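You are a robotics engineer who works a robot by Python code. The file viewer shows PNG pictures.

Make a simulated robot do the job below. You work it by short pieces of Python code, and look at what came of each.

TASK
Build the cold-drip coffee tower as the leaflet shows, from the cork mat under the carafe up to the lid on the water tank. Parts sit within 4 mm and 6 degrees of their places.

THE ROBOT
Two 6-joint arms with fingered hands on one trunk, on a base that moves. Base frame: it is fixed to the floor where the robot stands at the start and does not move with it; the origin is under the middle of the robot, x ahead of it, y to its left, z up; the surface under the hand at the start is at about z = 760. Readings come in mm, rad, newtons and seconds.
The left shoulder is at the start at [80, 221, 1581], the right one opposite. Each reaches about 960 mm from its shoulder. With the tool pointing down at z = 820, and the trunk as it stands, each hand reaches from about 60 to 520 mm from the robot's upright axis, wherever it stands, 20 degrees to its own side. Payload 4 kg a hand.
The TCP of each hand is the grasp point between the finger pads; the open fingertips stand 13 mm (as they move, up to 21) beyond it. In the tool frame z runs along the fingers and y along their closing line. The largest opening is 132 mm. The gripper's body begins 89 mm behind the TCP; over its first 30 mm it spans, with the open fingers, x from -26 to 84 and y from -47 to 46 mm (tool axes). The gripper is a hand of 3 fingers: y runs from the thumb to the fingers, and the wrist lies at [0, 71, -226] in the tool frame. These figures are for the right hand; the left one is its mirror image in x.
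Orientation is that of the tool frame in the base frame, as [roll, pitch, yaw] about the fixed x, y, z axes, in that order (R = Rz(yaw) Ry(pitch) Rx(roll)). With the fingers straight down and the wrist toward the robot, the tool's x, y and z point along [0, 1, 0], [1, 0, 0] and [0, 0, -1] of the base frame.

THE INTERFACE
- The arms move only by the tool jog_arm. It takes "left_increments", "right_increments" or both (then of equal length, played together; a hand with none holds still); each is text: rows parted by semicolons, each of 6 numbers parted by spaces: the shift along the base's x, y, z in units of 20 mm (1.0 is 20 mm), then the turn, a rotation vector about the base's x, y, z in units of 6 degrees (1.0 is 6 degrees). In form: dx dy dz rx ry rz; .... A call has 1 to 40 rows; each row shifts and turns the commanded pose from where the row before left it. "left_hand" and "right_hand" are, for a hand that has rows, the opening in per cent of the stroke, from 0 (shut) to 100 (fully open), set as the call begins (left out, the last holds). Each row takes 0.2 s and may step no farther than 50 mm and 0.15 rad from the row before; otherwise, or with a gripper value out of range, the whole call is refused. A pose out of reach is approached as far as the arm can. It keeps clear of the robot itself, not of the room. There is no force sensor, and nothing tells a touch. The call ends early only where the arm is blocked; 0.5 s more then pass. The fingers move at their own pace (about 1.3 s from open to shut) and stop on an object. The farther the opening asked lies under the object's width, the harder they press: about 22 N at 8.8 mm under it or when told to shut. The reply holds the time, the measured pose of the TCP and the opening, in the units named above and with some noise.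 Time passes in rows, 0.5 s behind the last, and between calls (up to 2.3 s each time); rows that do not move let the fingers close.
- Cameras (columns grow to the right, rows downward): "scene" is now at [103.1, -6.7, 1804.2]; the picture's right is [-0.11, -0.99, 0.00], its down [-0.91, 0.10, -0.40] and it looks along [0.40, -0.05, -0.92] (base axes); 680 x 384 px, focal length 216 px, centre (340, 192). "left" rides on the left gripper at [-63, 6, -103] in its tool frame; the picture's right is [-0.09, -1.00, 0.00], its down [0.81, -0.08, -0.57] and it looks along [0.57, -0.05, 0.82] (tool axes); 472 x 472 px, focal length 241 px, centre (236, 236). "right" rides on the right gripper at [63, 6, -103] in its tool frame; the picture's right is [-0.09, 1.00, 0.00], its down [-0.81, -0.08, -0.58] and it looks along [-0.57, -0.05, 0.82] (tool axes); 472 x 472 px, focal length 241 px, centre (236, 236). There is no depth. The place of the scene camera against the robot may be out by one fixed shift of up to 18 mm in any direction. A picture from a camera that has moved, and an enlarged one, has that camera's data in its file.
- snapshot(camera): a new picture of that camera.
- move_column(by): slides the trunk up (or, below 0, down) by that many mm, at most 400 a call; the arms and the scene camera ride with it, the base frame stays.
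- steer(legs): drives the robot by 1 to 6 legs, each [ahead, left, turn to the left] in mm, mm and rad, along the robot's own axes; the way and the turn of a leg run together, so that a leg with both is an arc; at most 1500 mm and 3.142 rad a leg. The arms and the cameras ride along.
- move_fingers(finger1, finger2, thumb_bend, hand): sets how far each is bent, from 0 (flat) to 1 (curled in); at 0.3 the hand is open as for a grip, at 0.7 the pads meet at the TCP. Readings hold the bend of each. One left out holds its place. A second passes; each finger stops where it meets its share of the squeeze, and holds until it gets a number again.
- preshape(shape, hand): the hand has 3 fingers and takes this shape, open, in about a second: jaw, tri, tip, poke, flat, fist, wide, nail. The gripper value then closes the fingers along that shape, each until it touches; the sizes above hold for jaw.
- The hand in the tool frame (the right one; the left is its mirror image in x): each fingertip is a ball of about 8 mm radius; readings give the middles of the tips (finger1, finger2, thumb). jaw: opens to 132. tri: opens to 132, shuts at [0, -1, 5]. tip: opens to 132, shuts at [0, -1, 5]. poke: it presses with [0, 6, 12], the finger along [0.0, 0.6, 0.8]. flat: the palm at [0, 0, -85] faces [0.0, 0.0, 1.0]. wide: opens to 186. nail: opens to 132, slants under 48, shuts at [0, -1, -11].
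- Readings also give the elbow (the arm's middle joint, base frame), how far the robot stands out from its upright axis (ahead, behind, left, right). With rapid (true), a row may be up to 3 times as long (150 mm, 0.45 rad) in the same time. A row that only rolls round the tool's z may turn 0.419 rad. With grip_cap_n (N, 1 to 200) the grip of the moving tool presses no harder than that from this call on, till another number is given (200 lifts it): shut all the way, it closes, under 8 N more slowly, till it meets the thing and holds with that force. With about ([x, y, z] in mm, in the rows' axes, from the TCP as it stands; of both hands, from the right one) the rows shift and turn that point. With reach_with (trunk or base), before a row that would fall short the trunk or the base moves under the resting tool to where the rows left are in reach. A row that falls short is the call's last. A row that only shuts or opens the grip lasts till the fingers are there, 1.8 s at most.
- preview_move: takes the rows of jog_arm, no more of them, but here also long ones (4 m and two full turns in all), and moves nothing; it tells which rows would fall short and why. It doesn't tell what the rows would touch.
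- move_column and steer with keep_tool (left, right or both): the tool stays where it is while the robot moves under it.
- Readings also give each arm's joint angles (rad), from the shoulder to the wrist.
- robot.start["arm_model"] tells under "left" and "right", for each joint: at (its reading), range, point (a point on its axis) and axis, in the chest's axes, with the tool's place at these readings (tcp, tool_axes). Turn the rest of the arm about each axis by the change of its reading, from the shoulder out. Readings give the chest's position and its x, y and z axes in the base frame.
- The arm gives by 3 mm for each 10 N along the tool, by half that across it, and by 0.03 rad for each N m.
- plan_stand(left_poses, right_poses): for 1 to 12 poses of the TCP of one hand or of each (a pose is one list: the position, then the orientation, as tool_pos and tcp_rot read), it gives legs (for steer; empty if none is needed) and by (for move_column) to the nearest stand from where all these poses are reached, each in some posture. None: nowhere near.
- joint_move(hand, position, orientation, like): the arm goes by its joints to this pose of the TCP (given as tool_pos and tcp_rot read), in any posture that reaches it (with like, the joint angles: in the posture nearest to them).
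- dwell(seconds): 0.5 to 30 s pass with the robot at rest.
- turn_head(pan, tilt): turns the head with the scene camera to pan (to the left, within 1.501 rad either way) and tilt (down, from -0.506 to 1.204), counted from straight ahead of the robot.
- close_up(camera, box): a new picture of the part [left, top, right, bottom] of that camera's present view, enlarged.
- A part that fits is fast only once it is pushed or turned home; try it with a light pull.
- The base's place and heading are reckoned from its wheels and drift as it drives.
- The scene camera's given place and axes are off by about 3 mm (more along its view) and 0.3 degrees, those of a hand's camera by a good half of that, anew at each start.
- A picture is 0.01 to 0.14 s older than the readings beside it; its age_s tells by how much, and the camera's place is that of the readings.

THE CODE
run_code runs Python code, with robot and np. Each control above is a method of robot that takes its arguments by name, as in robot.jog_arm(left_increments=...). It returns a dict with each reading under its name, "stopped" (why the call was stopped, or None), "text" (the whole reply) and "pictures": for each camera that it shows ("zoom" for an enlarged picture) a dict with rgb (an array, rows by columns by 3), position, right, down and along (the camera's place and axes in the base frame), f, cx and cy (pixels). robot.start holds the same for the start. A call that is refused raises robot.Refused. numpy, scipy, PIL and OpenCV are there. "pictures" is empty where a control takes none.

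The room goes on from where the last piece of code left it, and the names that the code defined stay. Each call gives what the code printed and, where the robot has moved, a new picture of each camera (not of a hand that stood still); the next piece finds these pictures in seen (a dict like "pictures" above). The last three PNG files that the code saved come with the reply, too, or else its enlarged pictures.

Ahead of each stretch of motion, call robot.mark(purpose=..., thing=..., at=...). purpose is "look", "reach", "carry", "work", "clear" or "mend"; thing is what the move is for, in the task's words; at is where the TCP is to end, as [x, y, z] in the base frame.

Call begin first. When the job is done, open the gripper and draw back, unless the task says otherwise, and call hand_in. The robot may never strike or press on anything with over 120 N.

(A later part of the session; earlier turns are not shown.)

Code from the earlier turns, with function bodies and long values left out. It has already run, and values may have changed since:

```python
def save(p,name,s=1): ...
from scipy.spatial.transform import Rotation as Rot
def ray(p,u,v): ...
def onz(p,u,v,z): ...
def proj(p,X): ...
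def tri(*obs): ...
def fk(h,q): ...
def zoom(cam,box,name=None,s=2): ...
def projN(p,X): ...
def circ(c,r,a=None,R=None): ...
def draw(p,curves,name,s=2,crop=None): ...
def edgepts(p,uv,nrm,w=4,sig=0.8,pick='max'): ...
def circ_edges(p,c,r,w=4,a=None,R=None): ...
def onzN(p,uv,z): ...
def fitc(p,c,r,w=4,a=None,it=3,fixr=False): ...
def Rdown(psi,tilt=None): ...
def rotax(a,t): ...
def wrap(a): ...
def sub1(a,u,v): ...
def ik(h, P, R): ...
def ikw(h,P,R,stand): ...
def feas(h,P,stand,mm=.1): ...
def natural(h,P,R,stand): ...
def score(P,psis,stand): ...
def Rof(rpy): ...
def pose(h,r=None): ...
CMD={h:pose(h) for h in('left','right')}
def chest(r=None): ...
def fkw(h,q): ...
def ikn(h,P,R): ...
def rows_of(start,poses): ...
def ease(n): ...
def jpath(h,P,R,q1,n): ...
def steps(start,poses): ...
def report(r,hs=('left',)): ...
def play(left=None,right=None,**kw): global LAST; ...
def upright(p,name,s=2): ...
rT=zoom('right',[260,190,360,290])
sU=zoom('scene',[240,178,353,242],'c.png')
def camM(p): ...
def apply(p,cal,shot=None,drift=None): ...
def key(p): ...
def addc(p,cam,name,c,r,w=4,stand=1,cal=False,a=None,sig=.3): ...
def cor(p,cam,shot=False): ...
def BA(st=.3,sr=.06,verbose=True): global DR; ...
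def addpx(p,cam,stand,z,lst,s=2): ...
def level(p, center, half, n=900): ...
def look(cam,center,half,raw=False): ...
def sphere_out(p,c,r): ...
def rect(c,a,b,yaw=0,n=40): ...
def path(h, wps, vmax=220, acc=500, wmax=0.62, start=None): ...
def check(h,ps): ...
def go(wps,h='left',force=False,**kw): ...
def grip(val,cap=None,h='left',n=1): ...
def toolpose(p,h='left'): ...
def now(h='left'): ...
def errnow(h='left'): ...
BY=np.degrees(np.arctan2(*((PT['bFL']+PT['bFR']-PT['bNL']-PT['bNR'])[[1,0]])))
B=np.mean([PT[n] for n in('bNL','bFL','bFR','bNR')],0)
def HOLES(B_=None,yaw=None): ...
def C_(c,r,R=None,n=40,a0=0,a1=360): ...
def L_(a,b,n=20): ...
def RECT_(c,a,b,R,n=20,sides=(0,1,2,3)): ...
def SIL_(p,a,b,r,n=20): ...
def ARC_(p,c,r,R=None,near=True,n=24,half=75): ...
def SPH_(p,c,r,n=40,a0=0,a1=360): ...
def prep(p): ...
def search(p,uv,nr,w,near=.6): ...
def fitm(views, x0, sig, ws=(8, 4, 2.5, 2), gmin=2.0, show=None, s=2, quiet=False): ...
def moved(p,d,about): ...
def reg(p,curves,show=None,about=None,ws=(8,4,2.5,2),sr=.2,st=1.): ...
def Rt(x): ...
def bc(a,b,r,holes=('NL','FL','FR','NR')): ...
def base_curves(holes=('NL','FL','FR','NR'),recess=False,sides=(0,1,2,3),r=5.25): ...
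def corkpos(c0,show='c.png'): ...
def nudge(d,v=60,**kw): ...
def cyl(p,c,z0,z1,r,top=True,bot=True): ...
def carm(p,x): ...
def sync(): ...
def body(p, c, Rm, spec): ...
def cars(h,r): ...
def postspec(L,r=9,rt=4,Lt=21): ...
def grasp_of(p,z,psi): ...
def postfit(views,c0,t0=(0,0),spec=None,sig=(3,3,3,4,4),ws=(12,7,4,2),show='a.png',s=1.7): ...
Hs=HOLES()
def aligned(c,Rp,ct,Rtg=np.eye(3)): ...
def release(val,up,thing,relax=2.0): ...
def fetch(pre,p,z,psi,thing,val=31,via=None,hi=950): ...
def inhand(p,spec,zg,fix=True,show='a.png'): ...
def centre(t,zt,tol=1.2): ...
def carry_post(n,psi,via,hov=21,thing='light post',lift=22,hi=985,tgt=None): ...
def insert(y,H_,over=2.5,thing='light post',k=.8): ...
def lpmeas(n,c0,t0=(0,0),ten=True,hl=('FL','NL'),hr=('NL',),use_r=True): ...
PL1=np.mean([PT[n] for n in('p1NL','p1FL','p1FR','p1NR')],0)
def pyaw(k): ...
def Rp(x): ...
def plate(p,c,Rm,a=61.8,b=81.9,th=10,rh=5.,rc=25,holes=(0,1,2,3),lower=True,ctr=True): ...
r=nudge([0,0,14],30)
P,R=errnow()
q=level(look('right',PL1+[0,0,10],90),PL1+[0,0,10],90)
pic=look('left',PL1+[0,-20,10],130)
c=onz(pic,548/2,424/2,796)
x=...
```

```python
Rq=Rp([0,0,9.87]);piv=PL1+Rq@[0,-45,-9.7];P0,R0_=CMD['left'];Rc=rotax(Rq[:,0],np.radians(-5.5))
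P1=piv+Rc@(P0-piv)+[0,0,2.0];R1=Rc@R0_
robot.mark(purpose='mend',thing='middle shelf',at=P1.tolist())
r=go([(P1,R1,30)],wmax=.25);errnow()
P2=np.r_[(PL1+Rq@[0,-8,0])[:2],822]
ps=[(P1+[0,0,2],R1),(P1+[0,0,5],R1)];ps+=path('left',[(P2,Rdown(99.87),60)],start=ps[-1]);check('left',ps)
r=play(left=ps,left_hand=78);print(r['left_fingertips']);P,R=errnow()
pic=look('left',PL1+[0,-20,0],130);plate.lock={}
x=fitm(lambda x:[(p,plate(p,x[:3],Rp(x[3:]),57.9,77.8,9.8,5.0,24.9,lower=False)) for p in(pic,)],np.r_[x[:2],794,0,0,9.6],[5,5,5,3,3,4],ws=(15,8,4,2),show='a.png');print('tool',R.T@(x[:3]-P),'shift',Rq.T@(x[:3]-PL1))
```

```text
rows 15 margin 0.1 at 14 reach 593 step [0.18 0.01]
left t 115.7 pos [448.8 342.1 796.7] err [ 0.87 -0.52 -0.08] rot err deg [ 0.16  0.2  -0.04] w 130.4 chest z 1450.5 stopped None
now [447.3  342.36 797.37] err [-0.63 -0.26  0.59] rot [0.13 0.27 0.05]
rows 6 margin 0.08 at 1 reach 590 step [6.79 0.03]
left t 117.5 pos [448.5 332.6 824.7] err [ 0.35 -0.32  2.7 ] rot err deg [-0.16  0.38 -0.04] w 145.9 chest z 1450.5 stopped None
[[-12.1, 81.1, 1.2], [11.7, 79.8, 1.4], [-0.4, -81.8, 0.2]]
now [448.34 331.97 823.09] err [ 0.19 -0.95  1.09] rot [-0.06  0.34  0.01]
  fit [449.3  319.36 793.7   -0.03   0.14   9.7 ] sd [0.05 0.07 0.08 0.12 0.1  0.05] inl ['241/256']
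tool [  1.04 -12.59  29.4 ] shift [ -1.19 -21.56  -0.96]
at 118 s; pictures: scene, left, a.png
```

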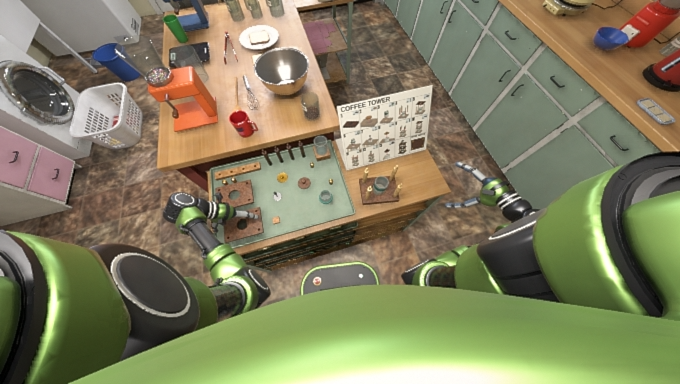

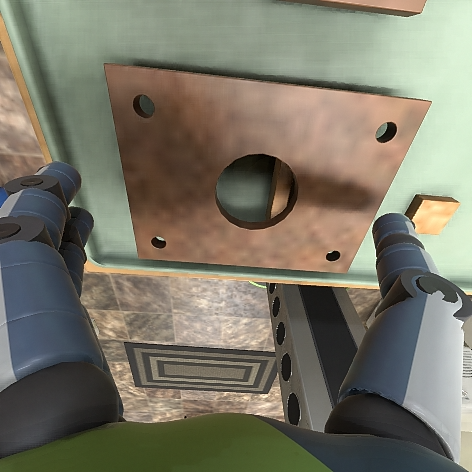

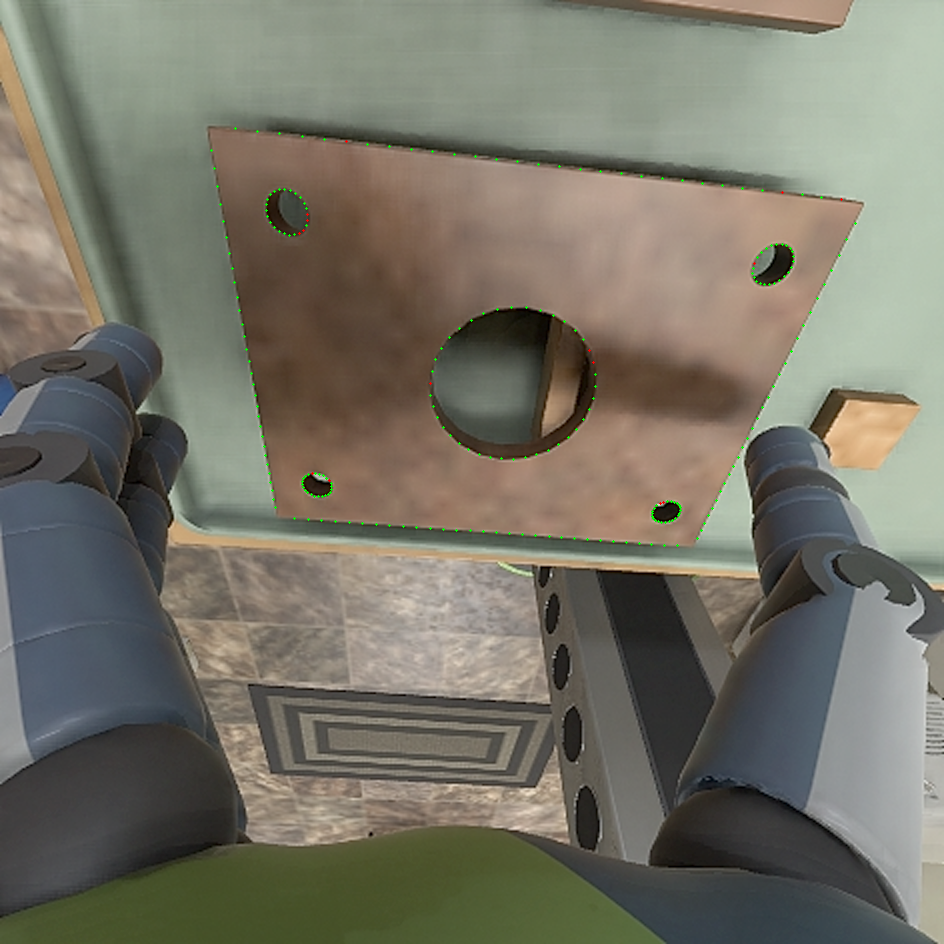

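```python
r=robot.preshape(shape='jaw',hand='left');LAST=r
WEB=np.array([0.,-51.2,-1.0])   # shelf top centre in the tool frame
R1=Rdown(90+x[5]);P0=CMD['left'][0];G=P0+(x[:3]-R1@WEB-P)
robot.mark(purpose='reach',thing='middle shelf',at=G.tolist())
r=go([(np.r_[G[:2],822],R1,60,8),(G+[0,0,14],None,50)],left_hand=53);print(r['left_fingertips'],r['left_width']);P,R=errnow()
def platefit(pics,x0,sig=(4,4,4,1,1,2),ws=(12,7,4,2),show='a.png',s=2,**kw):
    plate.lock={};return fitm(lambda x:[(p,plate(p,x[:3],Rp(x[3:]),57.9,77.8,9.8,5.0,24.9,**kw)) for p in pics],x0,sig,ws=ws,show=show,s=s)
x=platefit([look('left',x[:3],130)],x,lower=False);t=R.T@(x[:3]-P);print('tool',t)
```

```text
rows 6 margin 0.05 at 3 reach 581 step [10.28  0.  ]
left t 120.2 pos [439.7 371.5 807.3] err [-0.79  0.72  1.69] rot err deg [-0.2   0.26  0.25] w 70.2 chest z 1450.5 stopped None
[[-11.7, 43.3, 6.4], [11.8, 43.2, 4.7], [0.2, -44.1, 3.7]] 70.2
now [439.98 372.92 805.97] err [-0.5   2.14  0.36] rot [-0.12  0.22  0.22]
  fit [449.43 321.37 793.64   0.02   0.03   9.65] sd [0.05 0.06 0.14 0.11 0.17 0.06] inl ['175/256']
tool [ -0.48 -52.4   12.4 ]
at 120 s; pictures: scene, left, a.png
```

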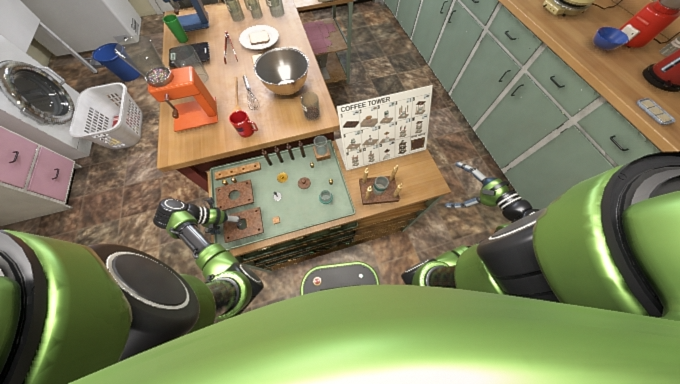

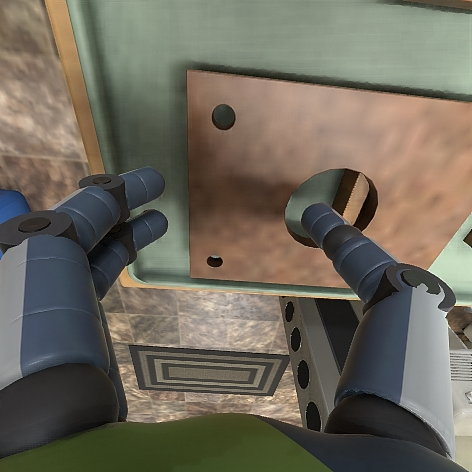

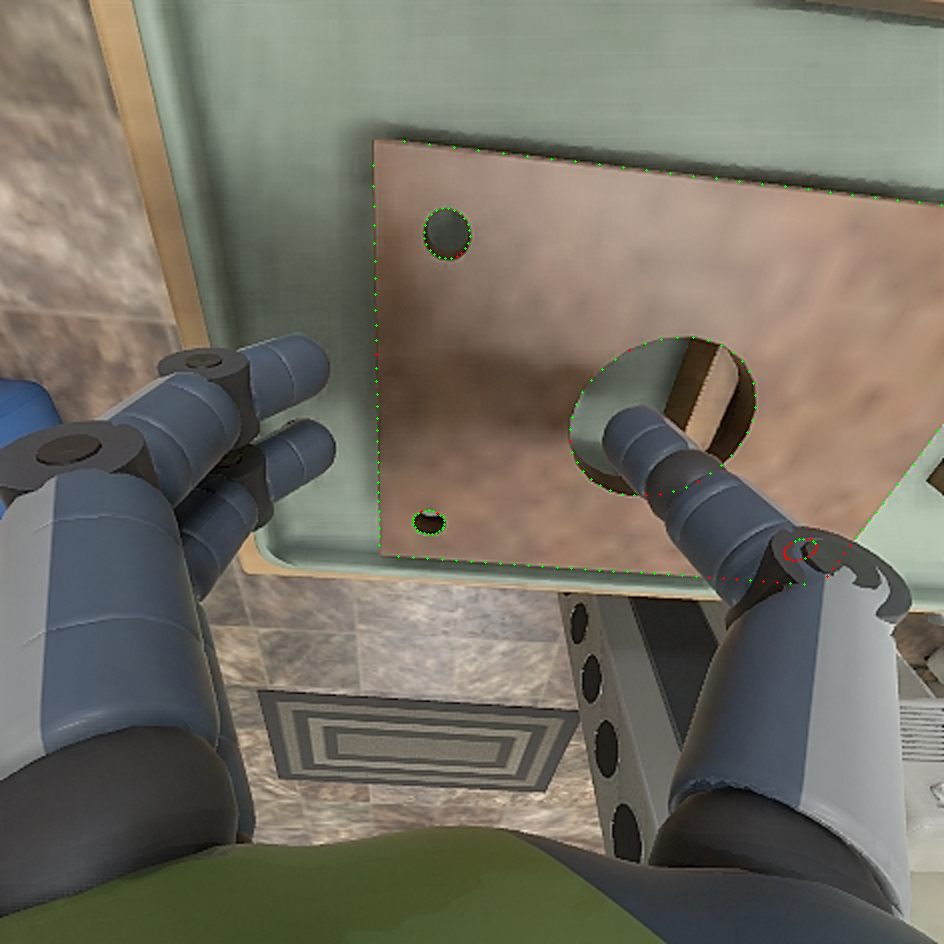

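```python
r=nudge(R@np.array([-.3,-.8,14.6]),40)
r=grip(20,cap=22);P,R=errnow()
x=platefit([look('left',x[:3],130)],x,lower=False);t=R.T@(x[:3]-P);print('tool',t)
if -3.5<t[2]<0 and r['left_width']>44:
    robot.mark(purpose='carry',thing='middle shelf',at=[548,-227,899])
    r=nudge([0,0,14],30);print(r['left_fingertips'],r['left_width']);P,R=errnow()
    x=platefit([look('left',P+R@t,130)],np.r_[P+R@t,x[3:]],sig=(4,4,4,4,4,2),ws=(18,10,6,4,2),lower=False);t=R.T@(x[:3]-P);print('tool',t)
q=level(look('right',x[:3],90),x[:3],90);draw(q,[],'b.png',1)
```

```text
rows 3 margin 0.1 at 0 reach 591 step [5.94 0.  ]
left t 121.2 pos [440.8 371.6 792.1] err [-0.06  1.59  1.09] rot err deg [-0.2   0.26  0.25] w 69.7 chest z 1450.5 stopped None
left t 122.4 pos [440.5 371.6 791.6] err [-0.36  1.59  0.59] rot err deg [-0.08  0.28  0.25] w 47.7 chest z 1450.5 stopped None
tips [[-12.0, 31.8, 4.6], [11.6, 31.1, 5.1], [-0.6, -31.9, 2.4]] [0.55, 0.56, 0.55]
now [441.15 371.67 791.15] err [0.28 1.66 0.13] rot [-0.03  0.41  0.24]
  fit [450.88 322.01 794.44  -0.46  -0.29   9.76] sd [0.05 0.06 0.13 0.1  0.16 0.06] inl ['150/256']
tool [ -0.99 -50.59  -3.34]
rows 3 margin 0.09 at 2 reach 588 step [5.27 0.  ]
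left t 123.4 pos [439.7 371.6 806.5] err [-1.16  1.59  1.49] rot err deg [-0.08  0.28  0.25] w 47.7 chest z 1450.5 stopped None
[[-12.0, 31.8, 4.6], [11.6, 31.1, 5.1], [-0.6, -31.9, 2.4]] 47.7
now [440.63 369.34 805.51] err [-0.24 -0.67  0.5 ] rot [0.02 0.3  0.16]
  fit [450.29 319.72 808.97  -0.35  -0.6    9.68] sd [0.05 0.06 0.13 0.1  0.16 0.06] inl ['147/256']
tool [ -1.   -50.54  -3.53]
at 123 s; pictures: scene, left, a.png, b.png
```

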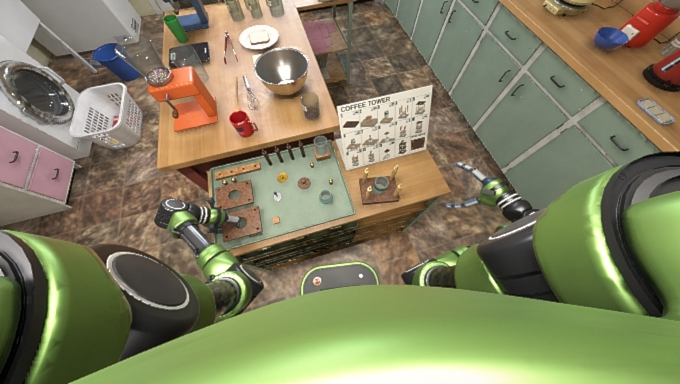

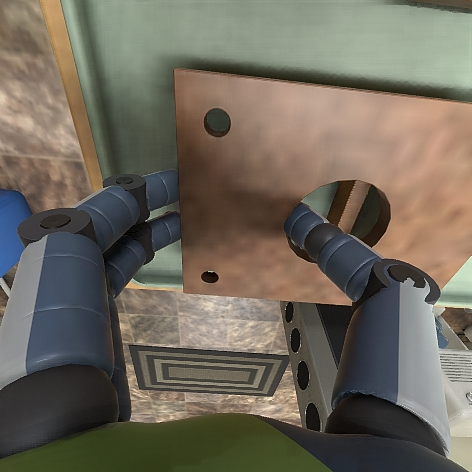

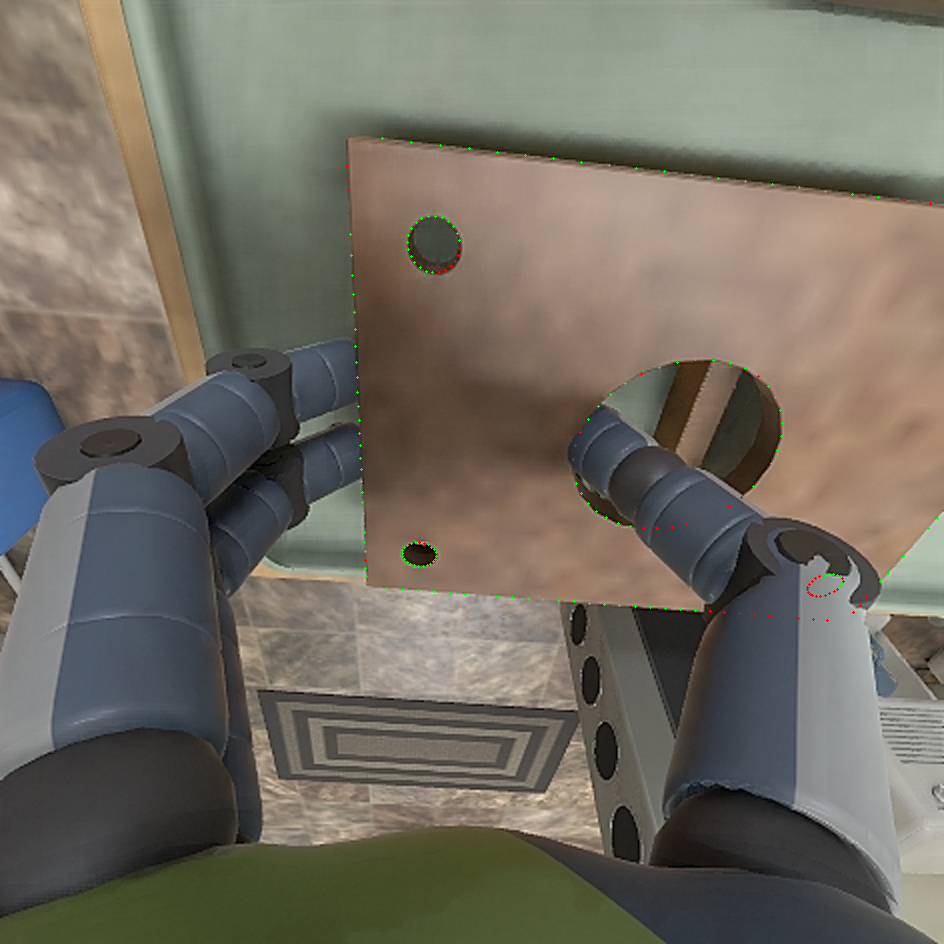

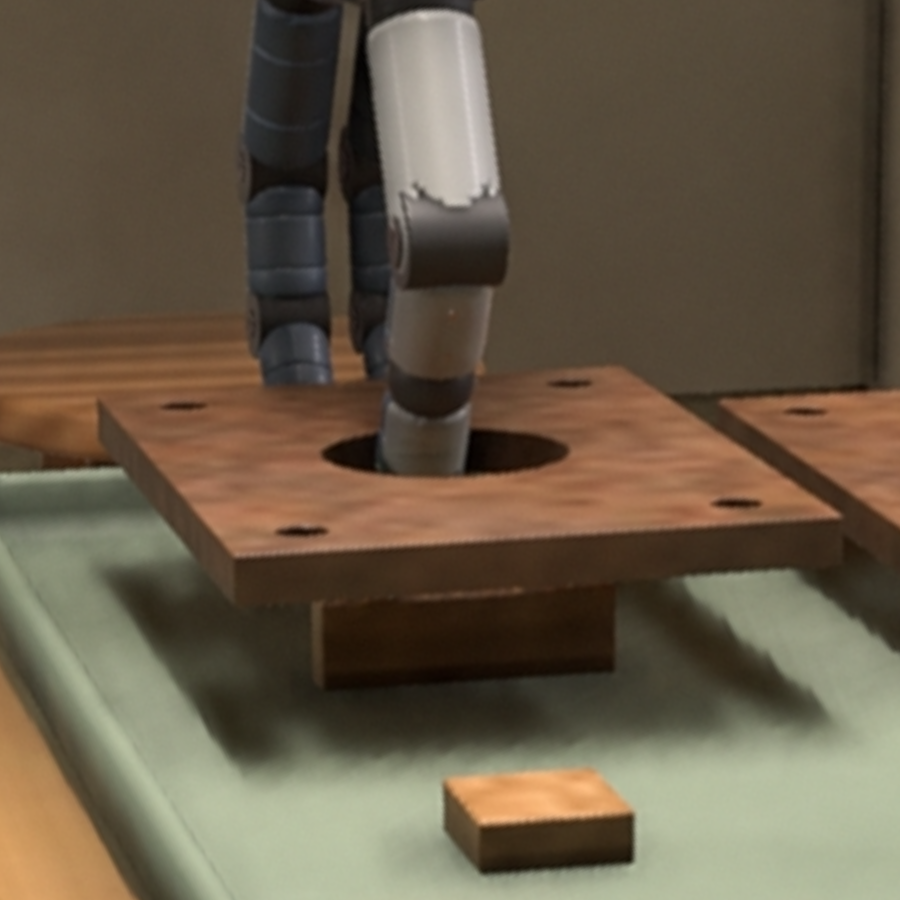

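```python
PLT=t.copy();PLR=R.T@Rp(x[3:])
def base_reg(cam,center,half,**kw):
    return reg(look(cam,center,half),base_curves(holes=()),**kw)
qr=base_reg('right',B+[0,0,55],125);qs=base_reg('scene',B+[0,0,55],110,st=1.5,sr=.15)
def lp(L,Lt=21): return [('c',L,9),('s',5,9,L),('s',L+3,4,L+Lt-1)]
TOP={}
for n in Hs:
    y=fitm(lambda y:[(p,body(p,y[:3],Rt(y[3:5]),lp(101.5))) for p in(qr,qs)],np.r_[Hs[n]+[0,0,.5],0,0],[.4,.4,1,1,1],ws=(5,3,2),show='a.png',s=1.7)
    TOP[n]=y[:3]+Rt(y[3:5])@[0,0,101.5];print(n,TOP[n]-Hs[n])
p=look('right',TOP['NR']+[0,0,10],25);p=moved(p,qr['d'],p['position']);q=level(p,TOP['NR']+[0,0,10],25,700)
draw(q,[circ(TOP['NR'],9),circ(TOP['NR']+[0,0,20],4),circ(TOP['NR']+[0,0,22],2.5)],'b.png',1)
```

```text
fit [-1.06  0.48 -0.04 -0.02  0.1  -0.13] sd [0.52 0.42 0.67 0.08 0.08 0.07] inl ['87/120']
  shift at target [-0.68  0.02 -0.44]
  fit [-0.33 -0.56  0.82 -0.13  0.01 -0.06] sd [1.1  1.25 1.14 0.08 0.07 0.07] inl ['89/120']
  shift at target [-0.66 -2.99  1.28]
  fit [ 506.37 -217.49  789.21    0.45    0.03] sd [0.19 0.23 0.1  0.13 0.12] inl ['75/120', '93/120']
NL [ -0.36  -2.38 102.74]
  fit [ 590.09 -217.82  789.34    0.73   -0.44] sd [0.24 0.29 0.11 0.16 0.14] inl ['73/120', '70/120']
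FL [ -1.47  -2.23 102.86]
  fit [ 588.56 -342.21  789.53    0.6    -0.46] sd [0.22 0.25 0.11 0.14 0.13] inl ['62/120', '62/120']
FR [ -1.59  -2.4  103.06]
  fit [ 504.11 -341.13  789.66    0.36   -0.13] sd [0.15 0.21 0.09 0.13 0.09] inl ['90/120', '76/120']
NR [ -1.46  -1.85 103.19]
at 123 s; pictures: a.png, b.png
```

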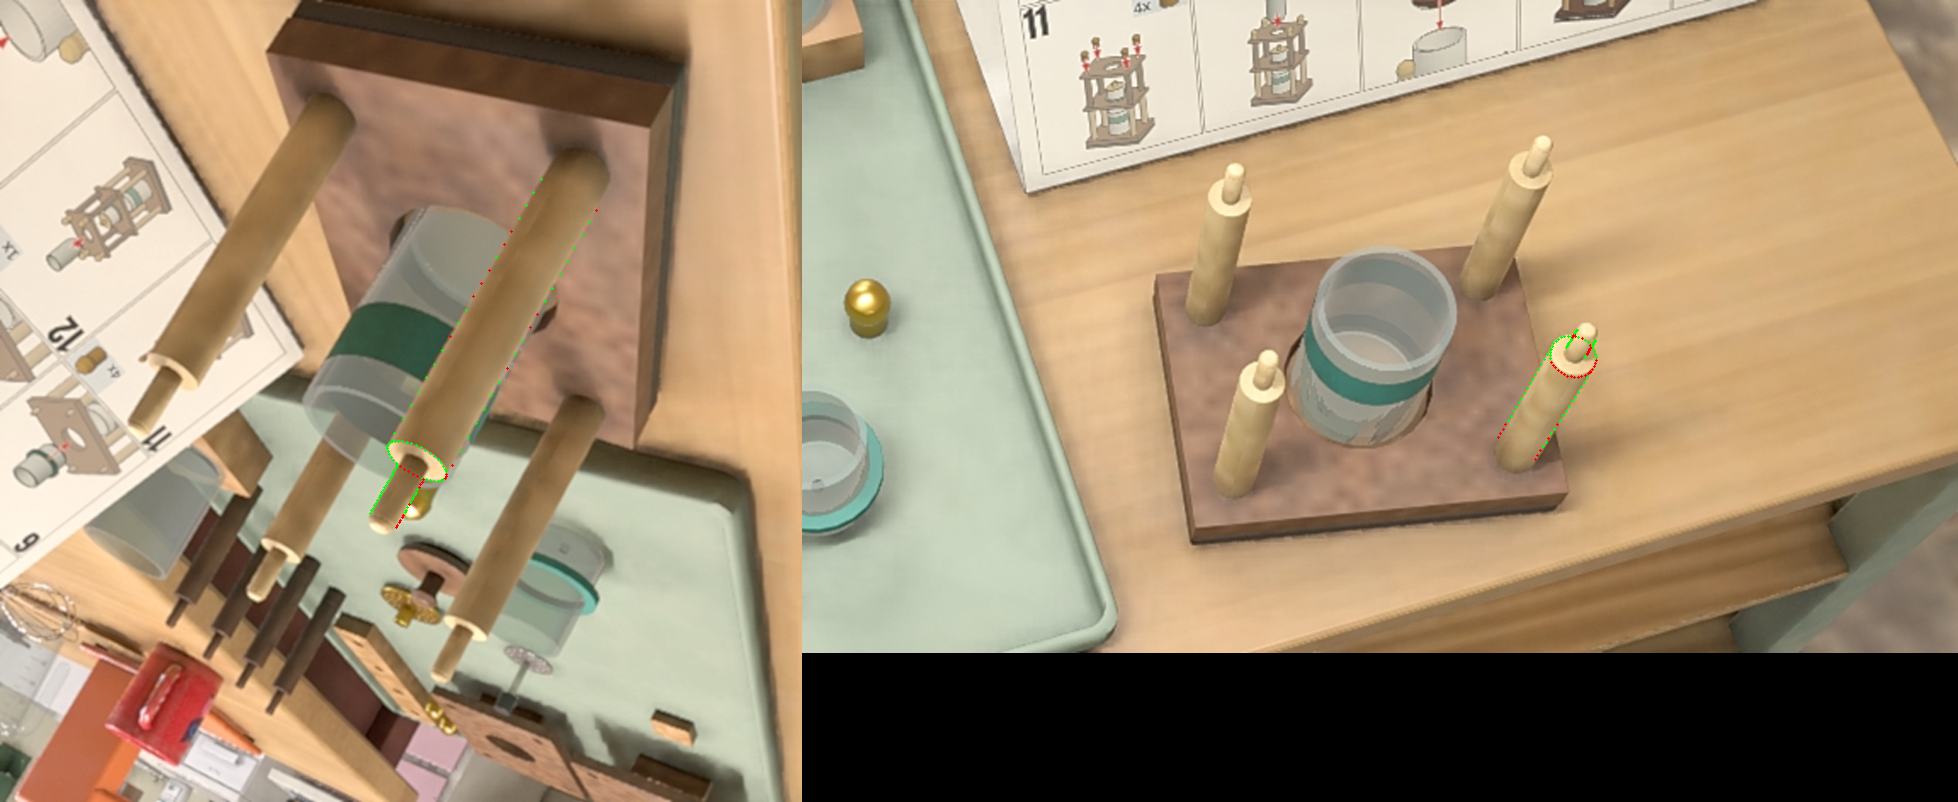

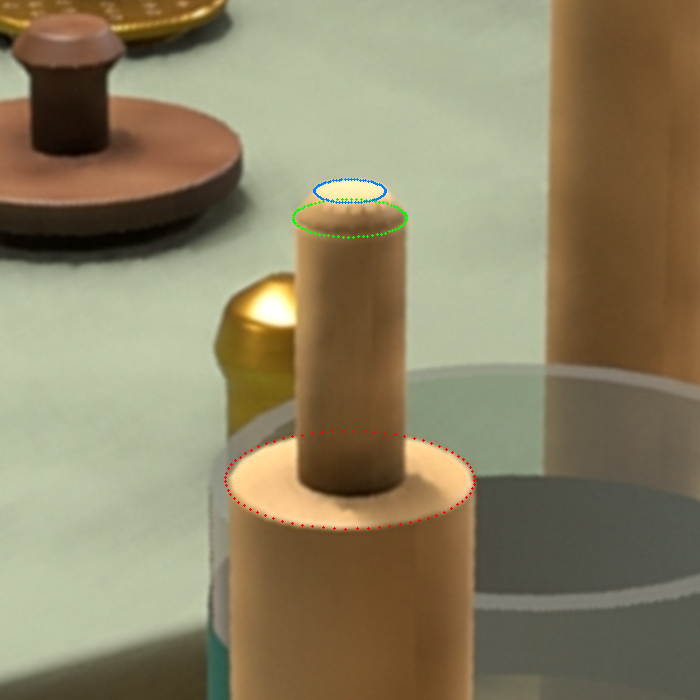

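```python
D0=dict(scene=np.array([-.4,.25,.8,0,-.01,-.03]),right=np.array([-1.6,.3,-.2,-.12,0,-.08]),left=np.zeros(6))
def regf(cam,center,half,curvef,show=None,ws=(4,3,2),st=1.,sr=.12):
    p=look(cam,center,half);d0=D0[cam]
    d=fitm(lambda d:[(moved(p,d,p['position']),curvef(moved(p,d0,p['position'])))],d0,[st]*3+[sr]*3,ws=ws,show=show);q=moved(p,d,p['position']);q['d']=d
    Rm=Rot.from_rotvec(np.radians(d[3:6])).as_matrix();print('  ',cam,'shift at target',d[:3]+(Rm-np.eye(3))@(np.array(center)-p['position']));return q
Rb=rotax([0,0,1],np.radians(BY))
def basef(p):
    v=Rb.T@(p['position']-B);sd=[k for k,ok in enumerate((v[0]>120,v[1]<-140,v[0]<-120,v[1]>140)) if ok]
    return RECT_(B,61.78,81.87,Rb,30)+RECT_(B-[0,0,14],61.78,81.87,Rb,20,sd)
qr=regf('right',B+[0,0,55],125,basef,'a.png');qs=regf('scene',B+[0,0,55],110,basef,'b.png')
for n in Hs:
    y=fitm(lambda y:[(p,body(p,y[:3],Rt(y[3:5]),lp(101.7))) for p in(qr,qs)],np.r_[Hs[n]+[0,0,.3],0,0],[.4,.4,1,1,1],ws=(5,3,2),quiet=True)
    TOP[n]=y[:3]+Rt(y[3:5])@[0,0,101.7];print(n,TOP[n]-Hs[n])
```

```text
fit [-1.54  1.15 -0.57 -0.04 -0.01 -0.19] sd [0.43 0.36 0.56 0.07 0.07 0.06] inl ['120/160']
   right shift at target [-0.45  0.52 -0.77]
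  fit [-0.23  0.24  0.34  0.   -0.01 -0.03] sd [0.81 0.86 0.76 0.06 0.05 0.06] inl ['122/160']
   scene shift at target [-0.18  0.13  0.39]
NL [  0.38   0.35 101.67]
FL [ -0.33   0.31 101.96]
FR [ -0.28  -0.03 101.89]
NR [ -0.59   0.63 101.87]
at 123 s; pictures: a.png, b.png
```

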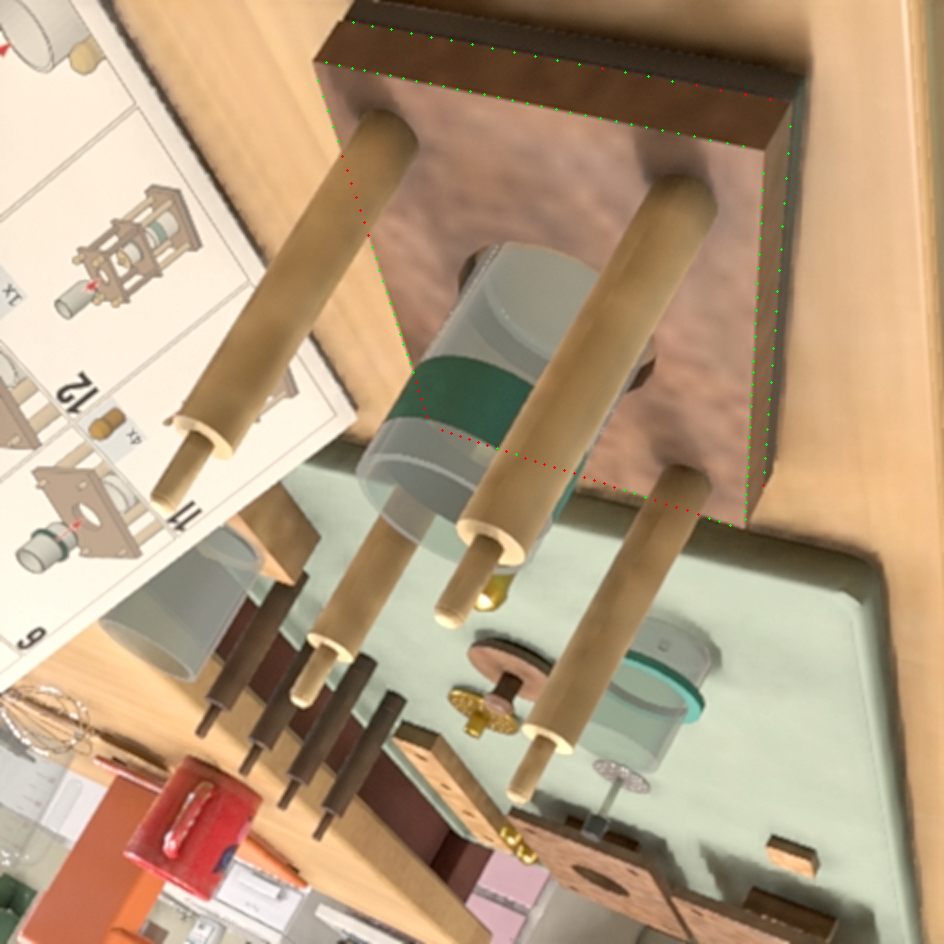

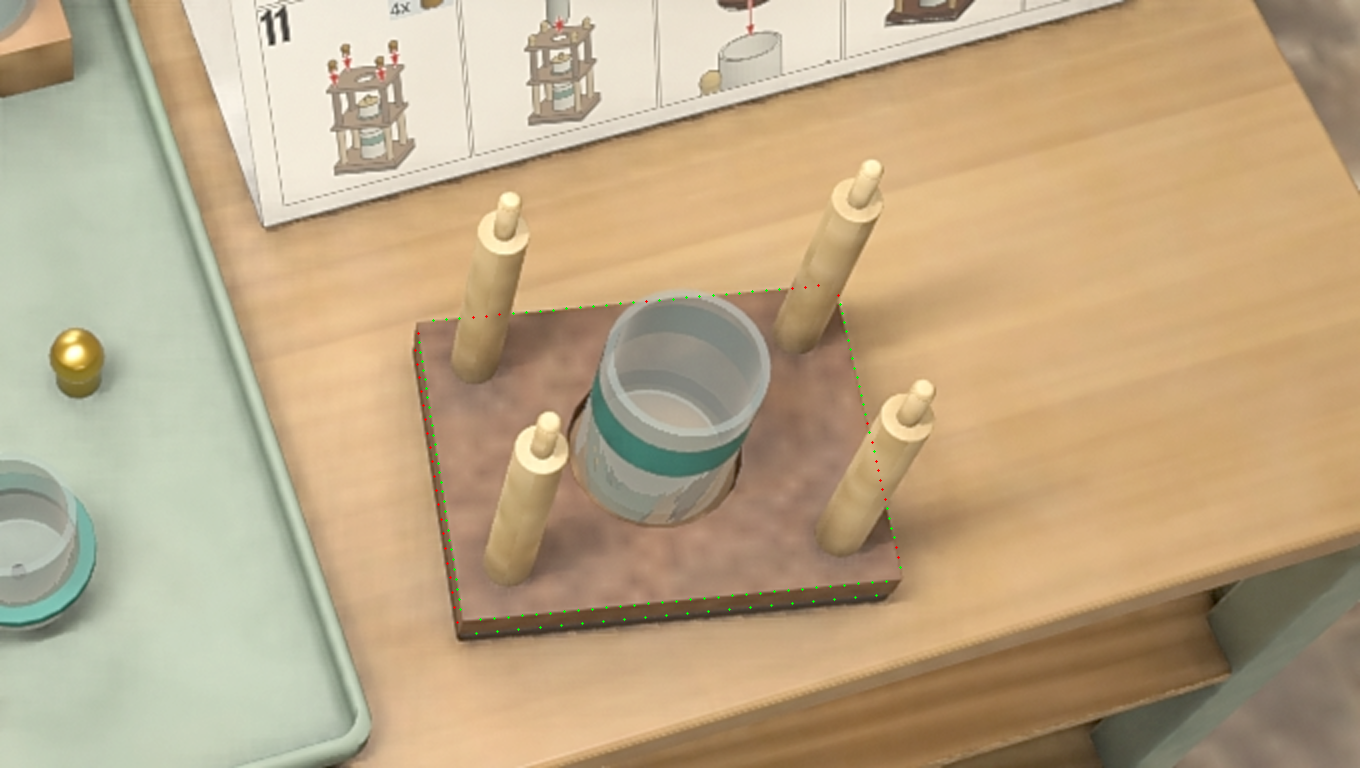

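```python
TC=np.mean(list(TOP.values()),0);print(TC)
R1=Rb@PLR.T;Tg=TC+[0,0,22+7+9.8]-R1@PLT;print(Tg)
r=go([([462,290,845],Rdown(103),None,40),([510,60,945],Rdown(97),None,80),([Tg[0],Tg[1]+15,945],R1,None,15),(Tg,None,60)],vmax=180,acc=350);print(r['left_fingertips'])
P,R=errnow()
def postsf(p): return basef(p)+[c for n in Hs for c in SIL_(p,Hs[n]+[0,0,8],TOP[n]-[0,0,3],9,14)]
def shelfmeas(x0,cf=postsf,zc=90,half=130):
    qr=regf('right',B+[0,0,zc],half,cf);qs=regf('scene',B+[0,0,zc],half-10,cf)
    x=platefit([qr,qs],x0,sig=(4,4,4,3,3,2),ws=(8,5,3,2),s=1.7);return x,qr,qs
Rn=R@PLR;x0=np.r_[P+R@PLT,np.degrees(Rot.from_matrix(Rn@Rb.T).as_rotvec())+[0,0,BY]]
x,qr,qs=shelfmeas(x0);print('off',x[:3]-TC,x[3:]-[0,0,BY])
ql=look('left',TC+[0,40,30],80);xl=platefit([ql],x0,sig=(4,4,4,3,3,2),lower=False,show='b.png');print('left view',xl[:3]-TC,R.T@(xl[:3]-P))
```

```text
[ 547.85 -278.08  889.81]
[ 547.23 -227.5   925.55]
rows 22 margin 0.09 at 0 reach 601 step [35.09  0.02]
left t 129.0 pos [ 547.8 -227.9  926.8] err [ 0.57 -0.4   1.25] rot err deg [-0.14  0.22 -0.23] w 47.4 chest z 1451.8 stopped None
[[-12.0, 31.8, 4.6], [11.6, 31.1, 5.1], [-0.6, -31.9, 2.4]]
now [ 548.16 -228.25  926.5 ] err [ 0.93 -0.75  0.96] rot [-0.05  0.13 -0.24]
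  fit [-0.76  1.8   0.58 -0.21 -0.07 -0.07] sd [0.35 0.29 0.49 0.06 0.06 0.05] inl ['168/272']
   right shift at target [-0.18  1.13 -0.4 ]
  fit [-0.38  0.27  0.52 -0.01 -0.02 -0.04] sd [0.81 0.8  0.76 0.05 0.05 0.06] inl ['160/272']
   scene shift at target [-0.24 -0.22  0.72]
  fit [ 548.38 -278.81  929.74    0.04    0.2    -0.85] sd [0.06 0.05 0.04 0.03 0.05 0.05] inl ['239/316', '230/316']
off [ 0.53 -0.73 39.93] [ 0.04  0.2  -0.18]
  fit [ 548.79 -278.86  928.99    0.17    0.08   -0.79] sd [0.06 0.05 0.12 0.09 0.15 0.05] inl ['147/256']
left view [ 0.94 -0.78 39.18] [ -1.23 -50.57  -2.92]
at 129 s; pictures: scene, left, a.png, b.png
```

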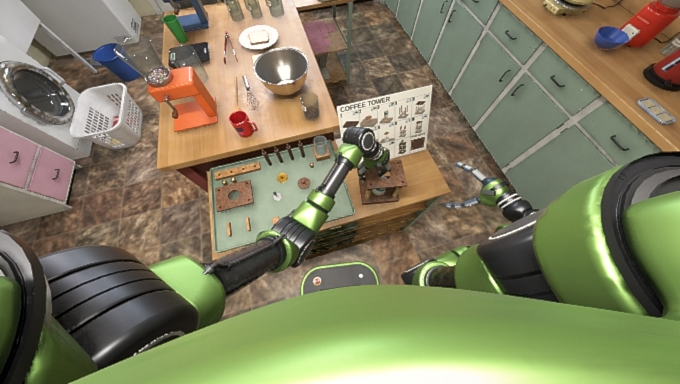

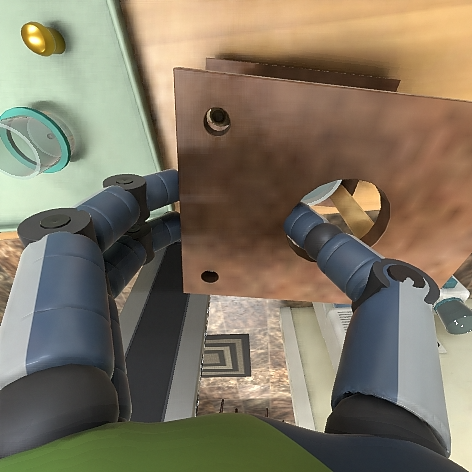

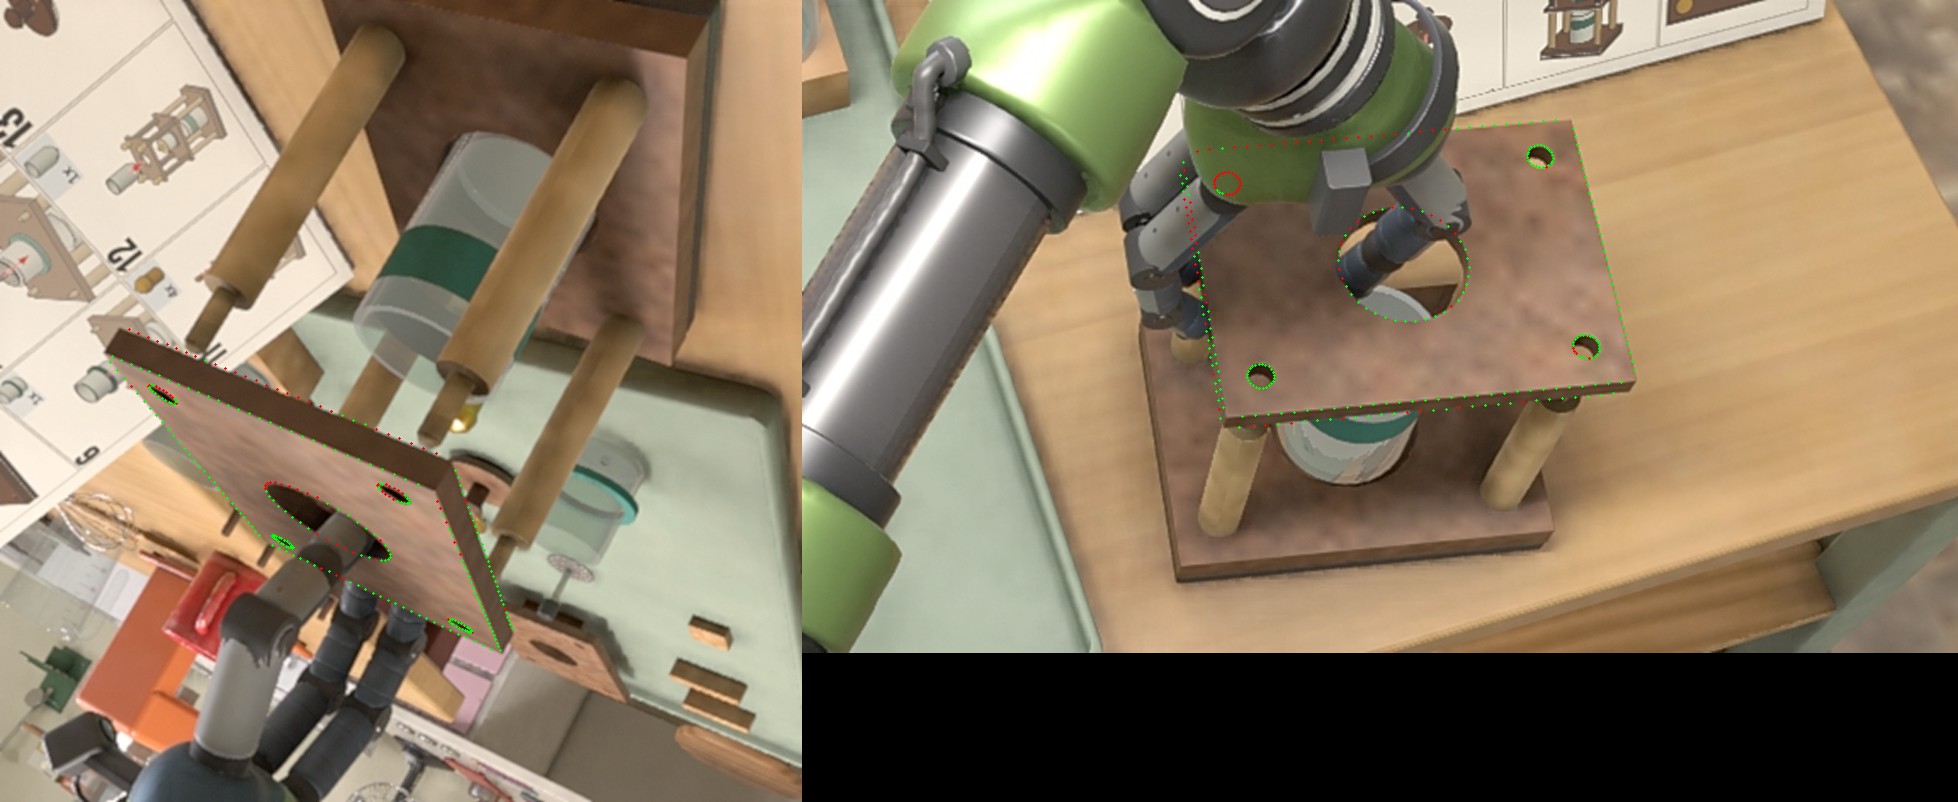

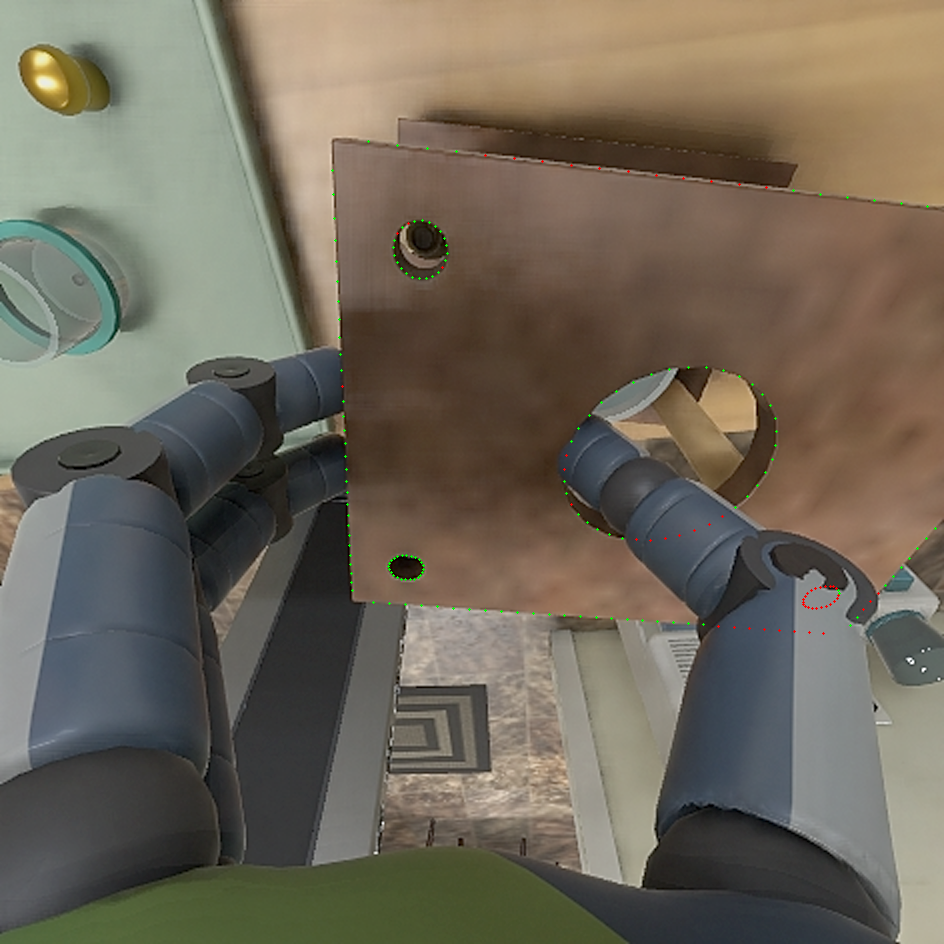

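```python
def lower_plate(x,TCt,dz,k=.7,v=20):
    P0,R0_=CMD['left'];P,R=now();Rc=Rb@Rp(x[3:]).T;l=np.r_[(TCt-x[:3])[:2]*k,0]+(Rc-np.eye(3))@(P-x[:3])
    r=go([(P0+l+[0,0,-4],Rc@R0_,20),(P0+l+[0,0,-dz],None,v)]);print(r['left_fingertips']);return errnow()
P,R=lower_plate(x,TC,14)
x,qr,qs=shelfmeas(np.r_[TC+[0,0,26],0,0,BY]);print('off',x[:3]-TC,x[3:]-[0,0,BY])
```

```text
rows 4 margin 0.66 at 0 reach 605 step [3.73 0.  ]
left t 130.1 pos [ 547.6 -226.4  913.7] err [0.89 0.59 2.19] rot err deg [0.19 0.42 0.09] w 47.4 chest z 1451.8 stopped None
[[-12.0, 31.8, 4.6], [11.6, 31.1, 5.1], [-0.6, -31.9, 2.4]]
now [ 548.15 -226.23  913.18] err [1.44 0.76 1.68] rot [0.13 0.41 0.05]
  fit [-0.68  1.81  0.61 -0.2  -0.06 -0.07] sd [0.35 0.29 0.49 0.06 0.06 0.05] inl ['163/272']
   right shift at target [-0.17  1.17 -0.37]
  fit [-0.02  0.59  0.04 -0.04 -0.02 -0.08] sd [0.82 0.81 0.77 0.05 0.05 0.06] inl ['143/272']
   scene shift at target [-0.09 -0.41  0.29]
  fit [ 548.48 -278.07  916.56    0.2     0.29   -0.34] sd [0.06 0.05 0.04 0.04 0.05 0.05] inl ['209/316', '225/316']
off [ 0.63  0.01 26.75] [0.2  0.29 0.32]
at 130 s; pictures: scene, left, a.png
```

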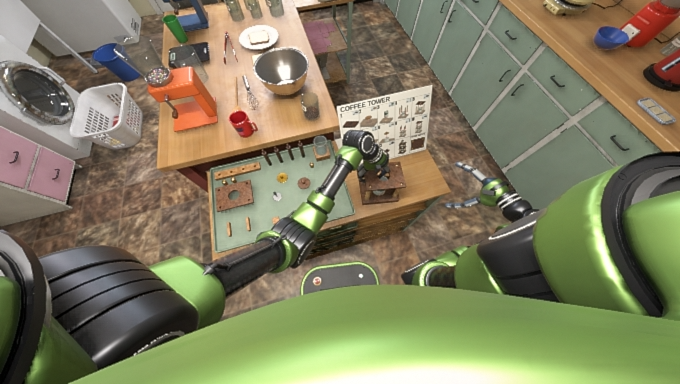

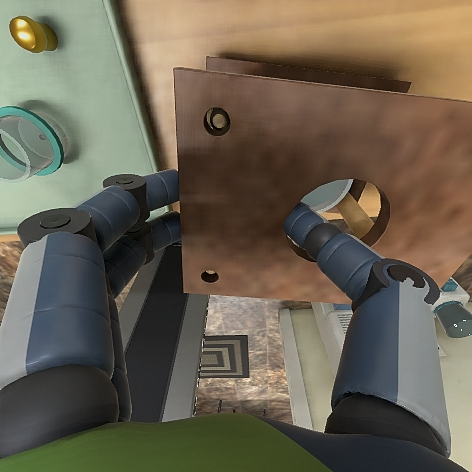

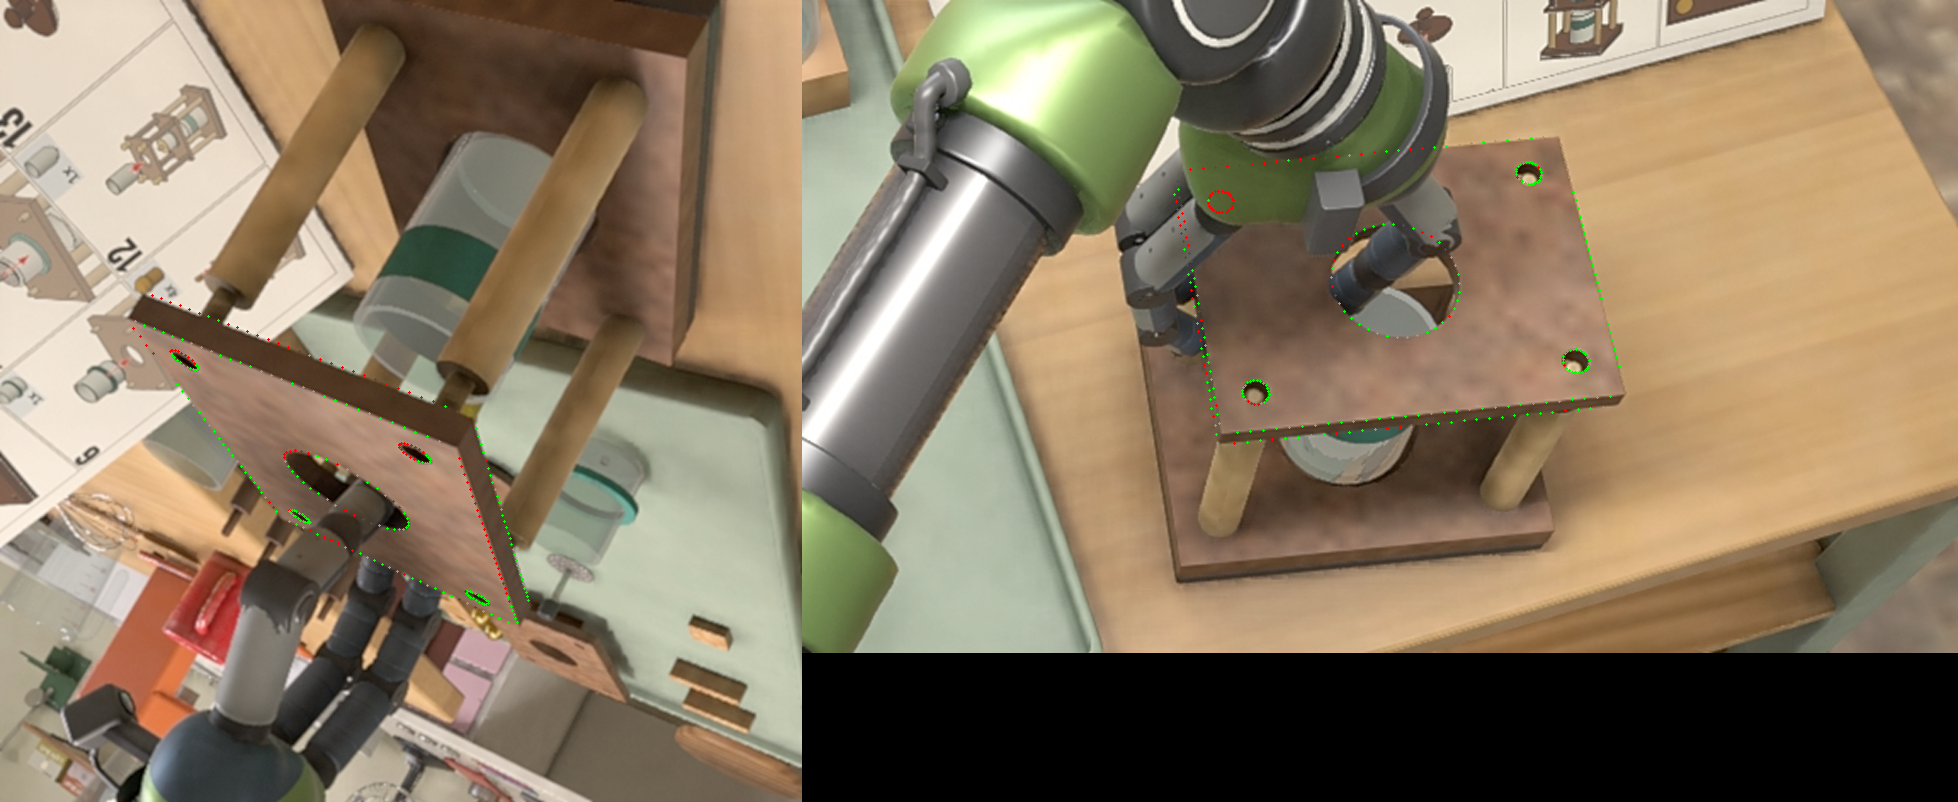

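```python
r=nudge([-.3,0,-17.3],25);print(r['left_fingertips']);P,R=errnow()
x,qr,qs=shelfmeas(np.r_[TC+[0,0,10],0,0,BY]);print('off',x[:3]-TC,x[3:]-[0,0,BY])
# the coffee chamber, from the earlier free views
vs=[cor(sU,'scene',True),cor(rT,'right',True)]
c=onz(vs[0],1026/2,201/2,822);print(c)
def chspec(h,r,z0,z1,rr): return [('c',h,r),('s',0,r,z0),('s',z1+3,r,h),('n',0,r),('c',z1,rr),('n',z0,rr)]
ch=fitm(lambda x:[(p,body(p,x[:3],np.eye(3),chspec(*x[3:]))) for p in vs],[c[0],c[1],768,54,23,19,24,29],[5,5,1,5,3,4,4,3],ws=(14,10,6,3,2),show='b.png',s=1.6)
```

```text
rows 4 margin 0.7 at 0 reach 614 step [4.64 0.  ]
left t 131.1 pos [ 547.1 -226.3  897.4] err [0.69 0.69 3.19] rot err deg [0.08 0.36 0.09] w 47.4 chest z 1451.9 stopped None
[[-12.0, 31.8, 4.6], [11.6, 31.1, 5.1], [-0.6, -31.9, 2.4]]
now [ 548.16 -225.73  895.72] err [1.75 1.26 1.51] rot [0.06 0.35 0.04]
  fit [-0.49  1.6   0.62 -0.19 -0.04 -0.05] sd [0.35 0.31 0.5  0.06 0.06 0.05] inl ['161/272']
   right shift at target [-0.13  1.03 -0.36]
  fit [-0.48  0.31  0.65 -0.02 -0.02 -0.04] sd [0.84 0.84 0.79 0.06 0.05 0.06] inl ['129/272']
   scene shift at target [-0.33 -0.19  0.86]
  fit [ 547.46 -277.61  900.38   -0.05    0.02   -0.43] sd [0.06 0.06 0.05 0.04 0.05 0.05] inl ['248/316', '206/316']
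off [-0.39  0.47 10.57] [-0.05  0.02  0.23]
[532.33 -36.22 822.  ]
  fit [532.26 -36.19 768.57  56.43  23.84  20.76  25.42  29.82] sd [0.04 0.07 0.19 0.2  0.04 0.21 0.2  0.07] inl ['147/208', '170/208']
at 131 s; pictures: scene, left, a.png, b.png
```

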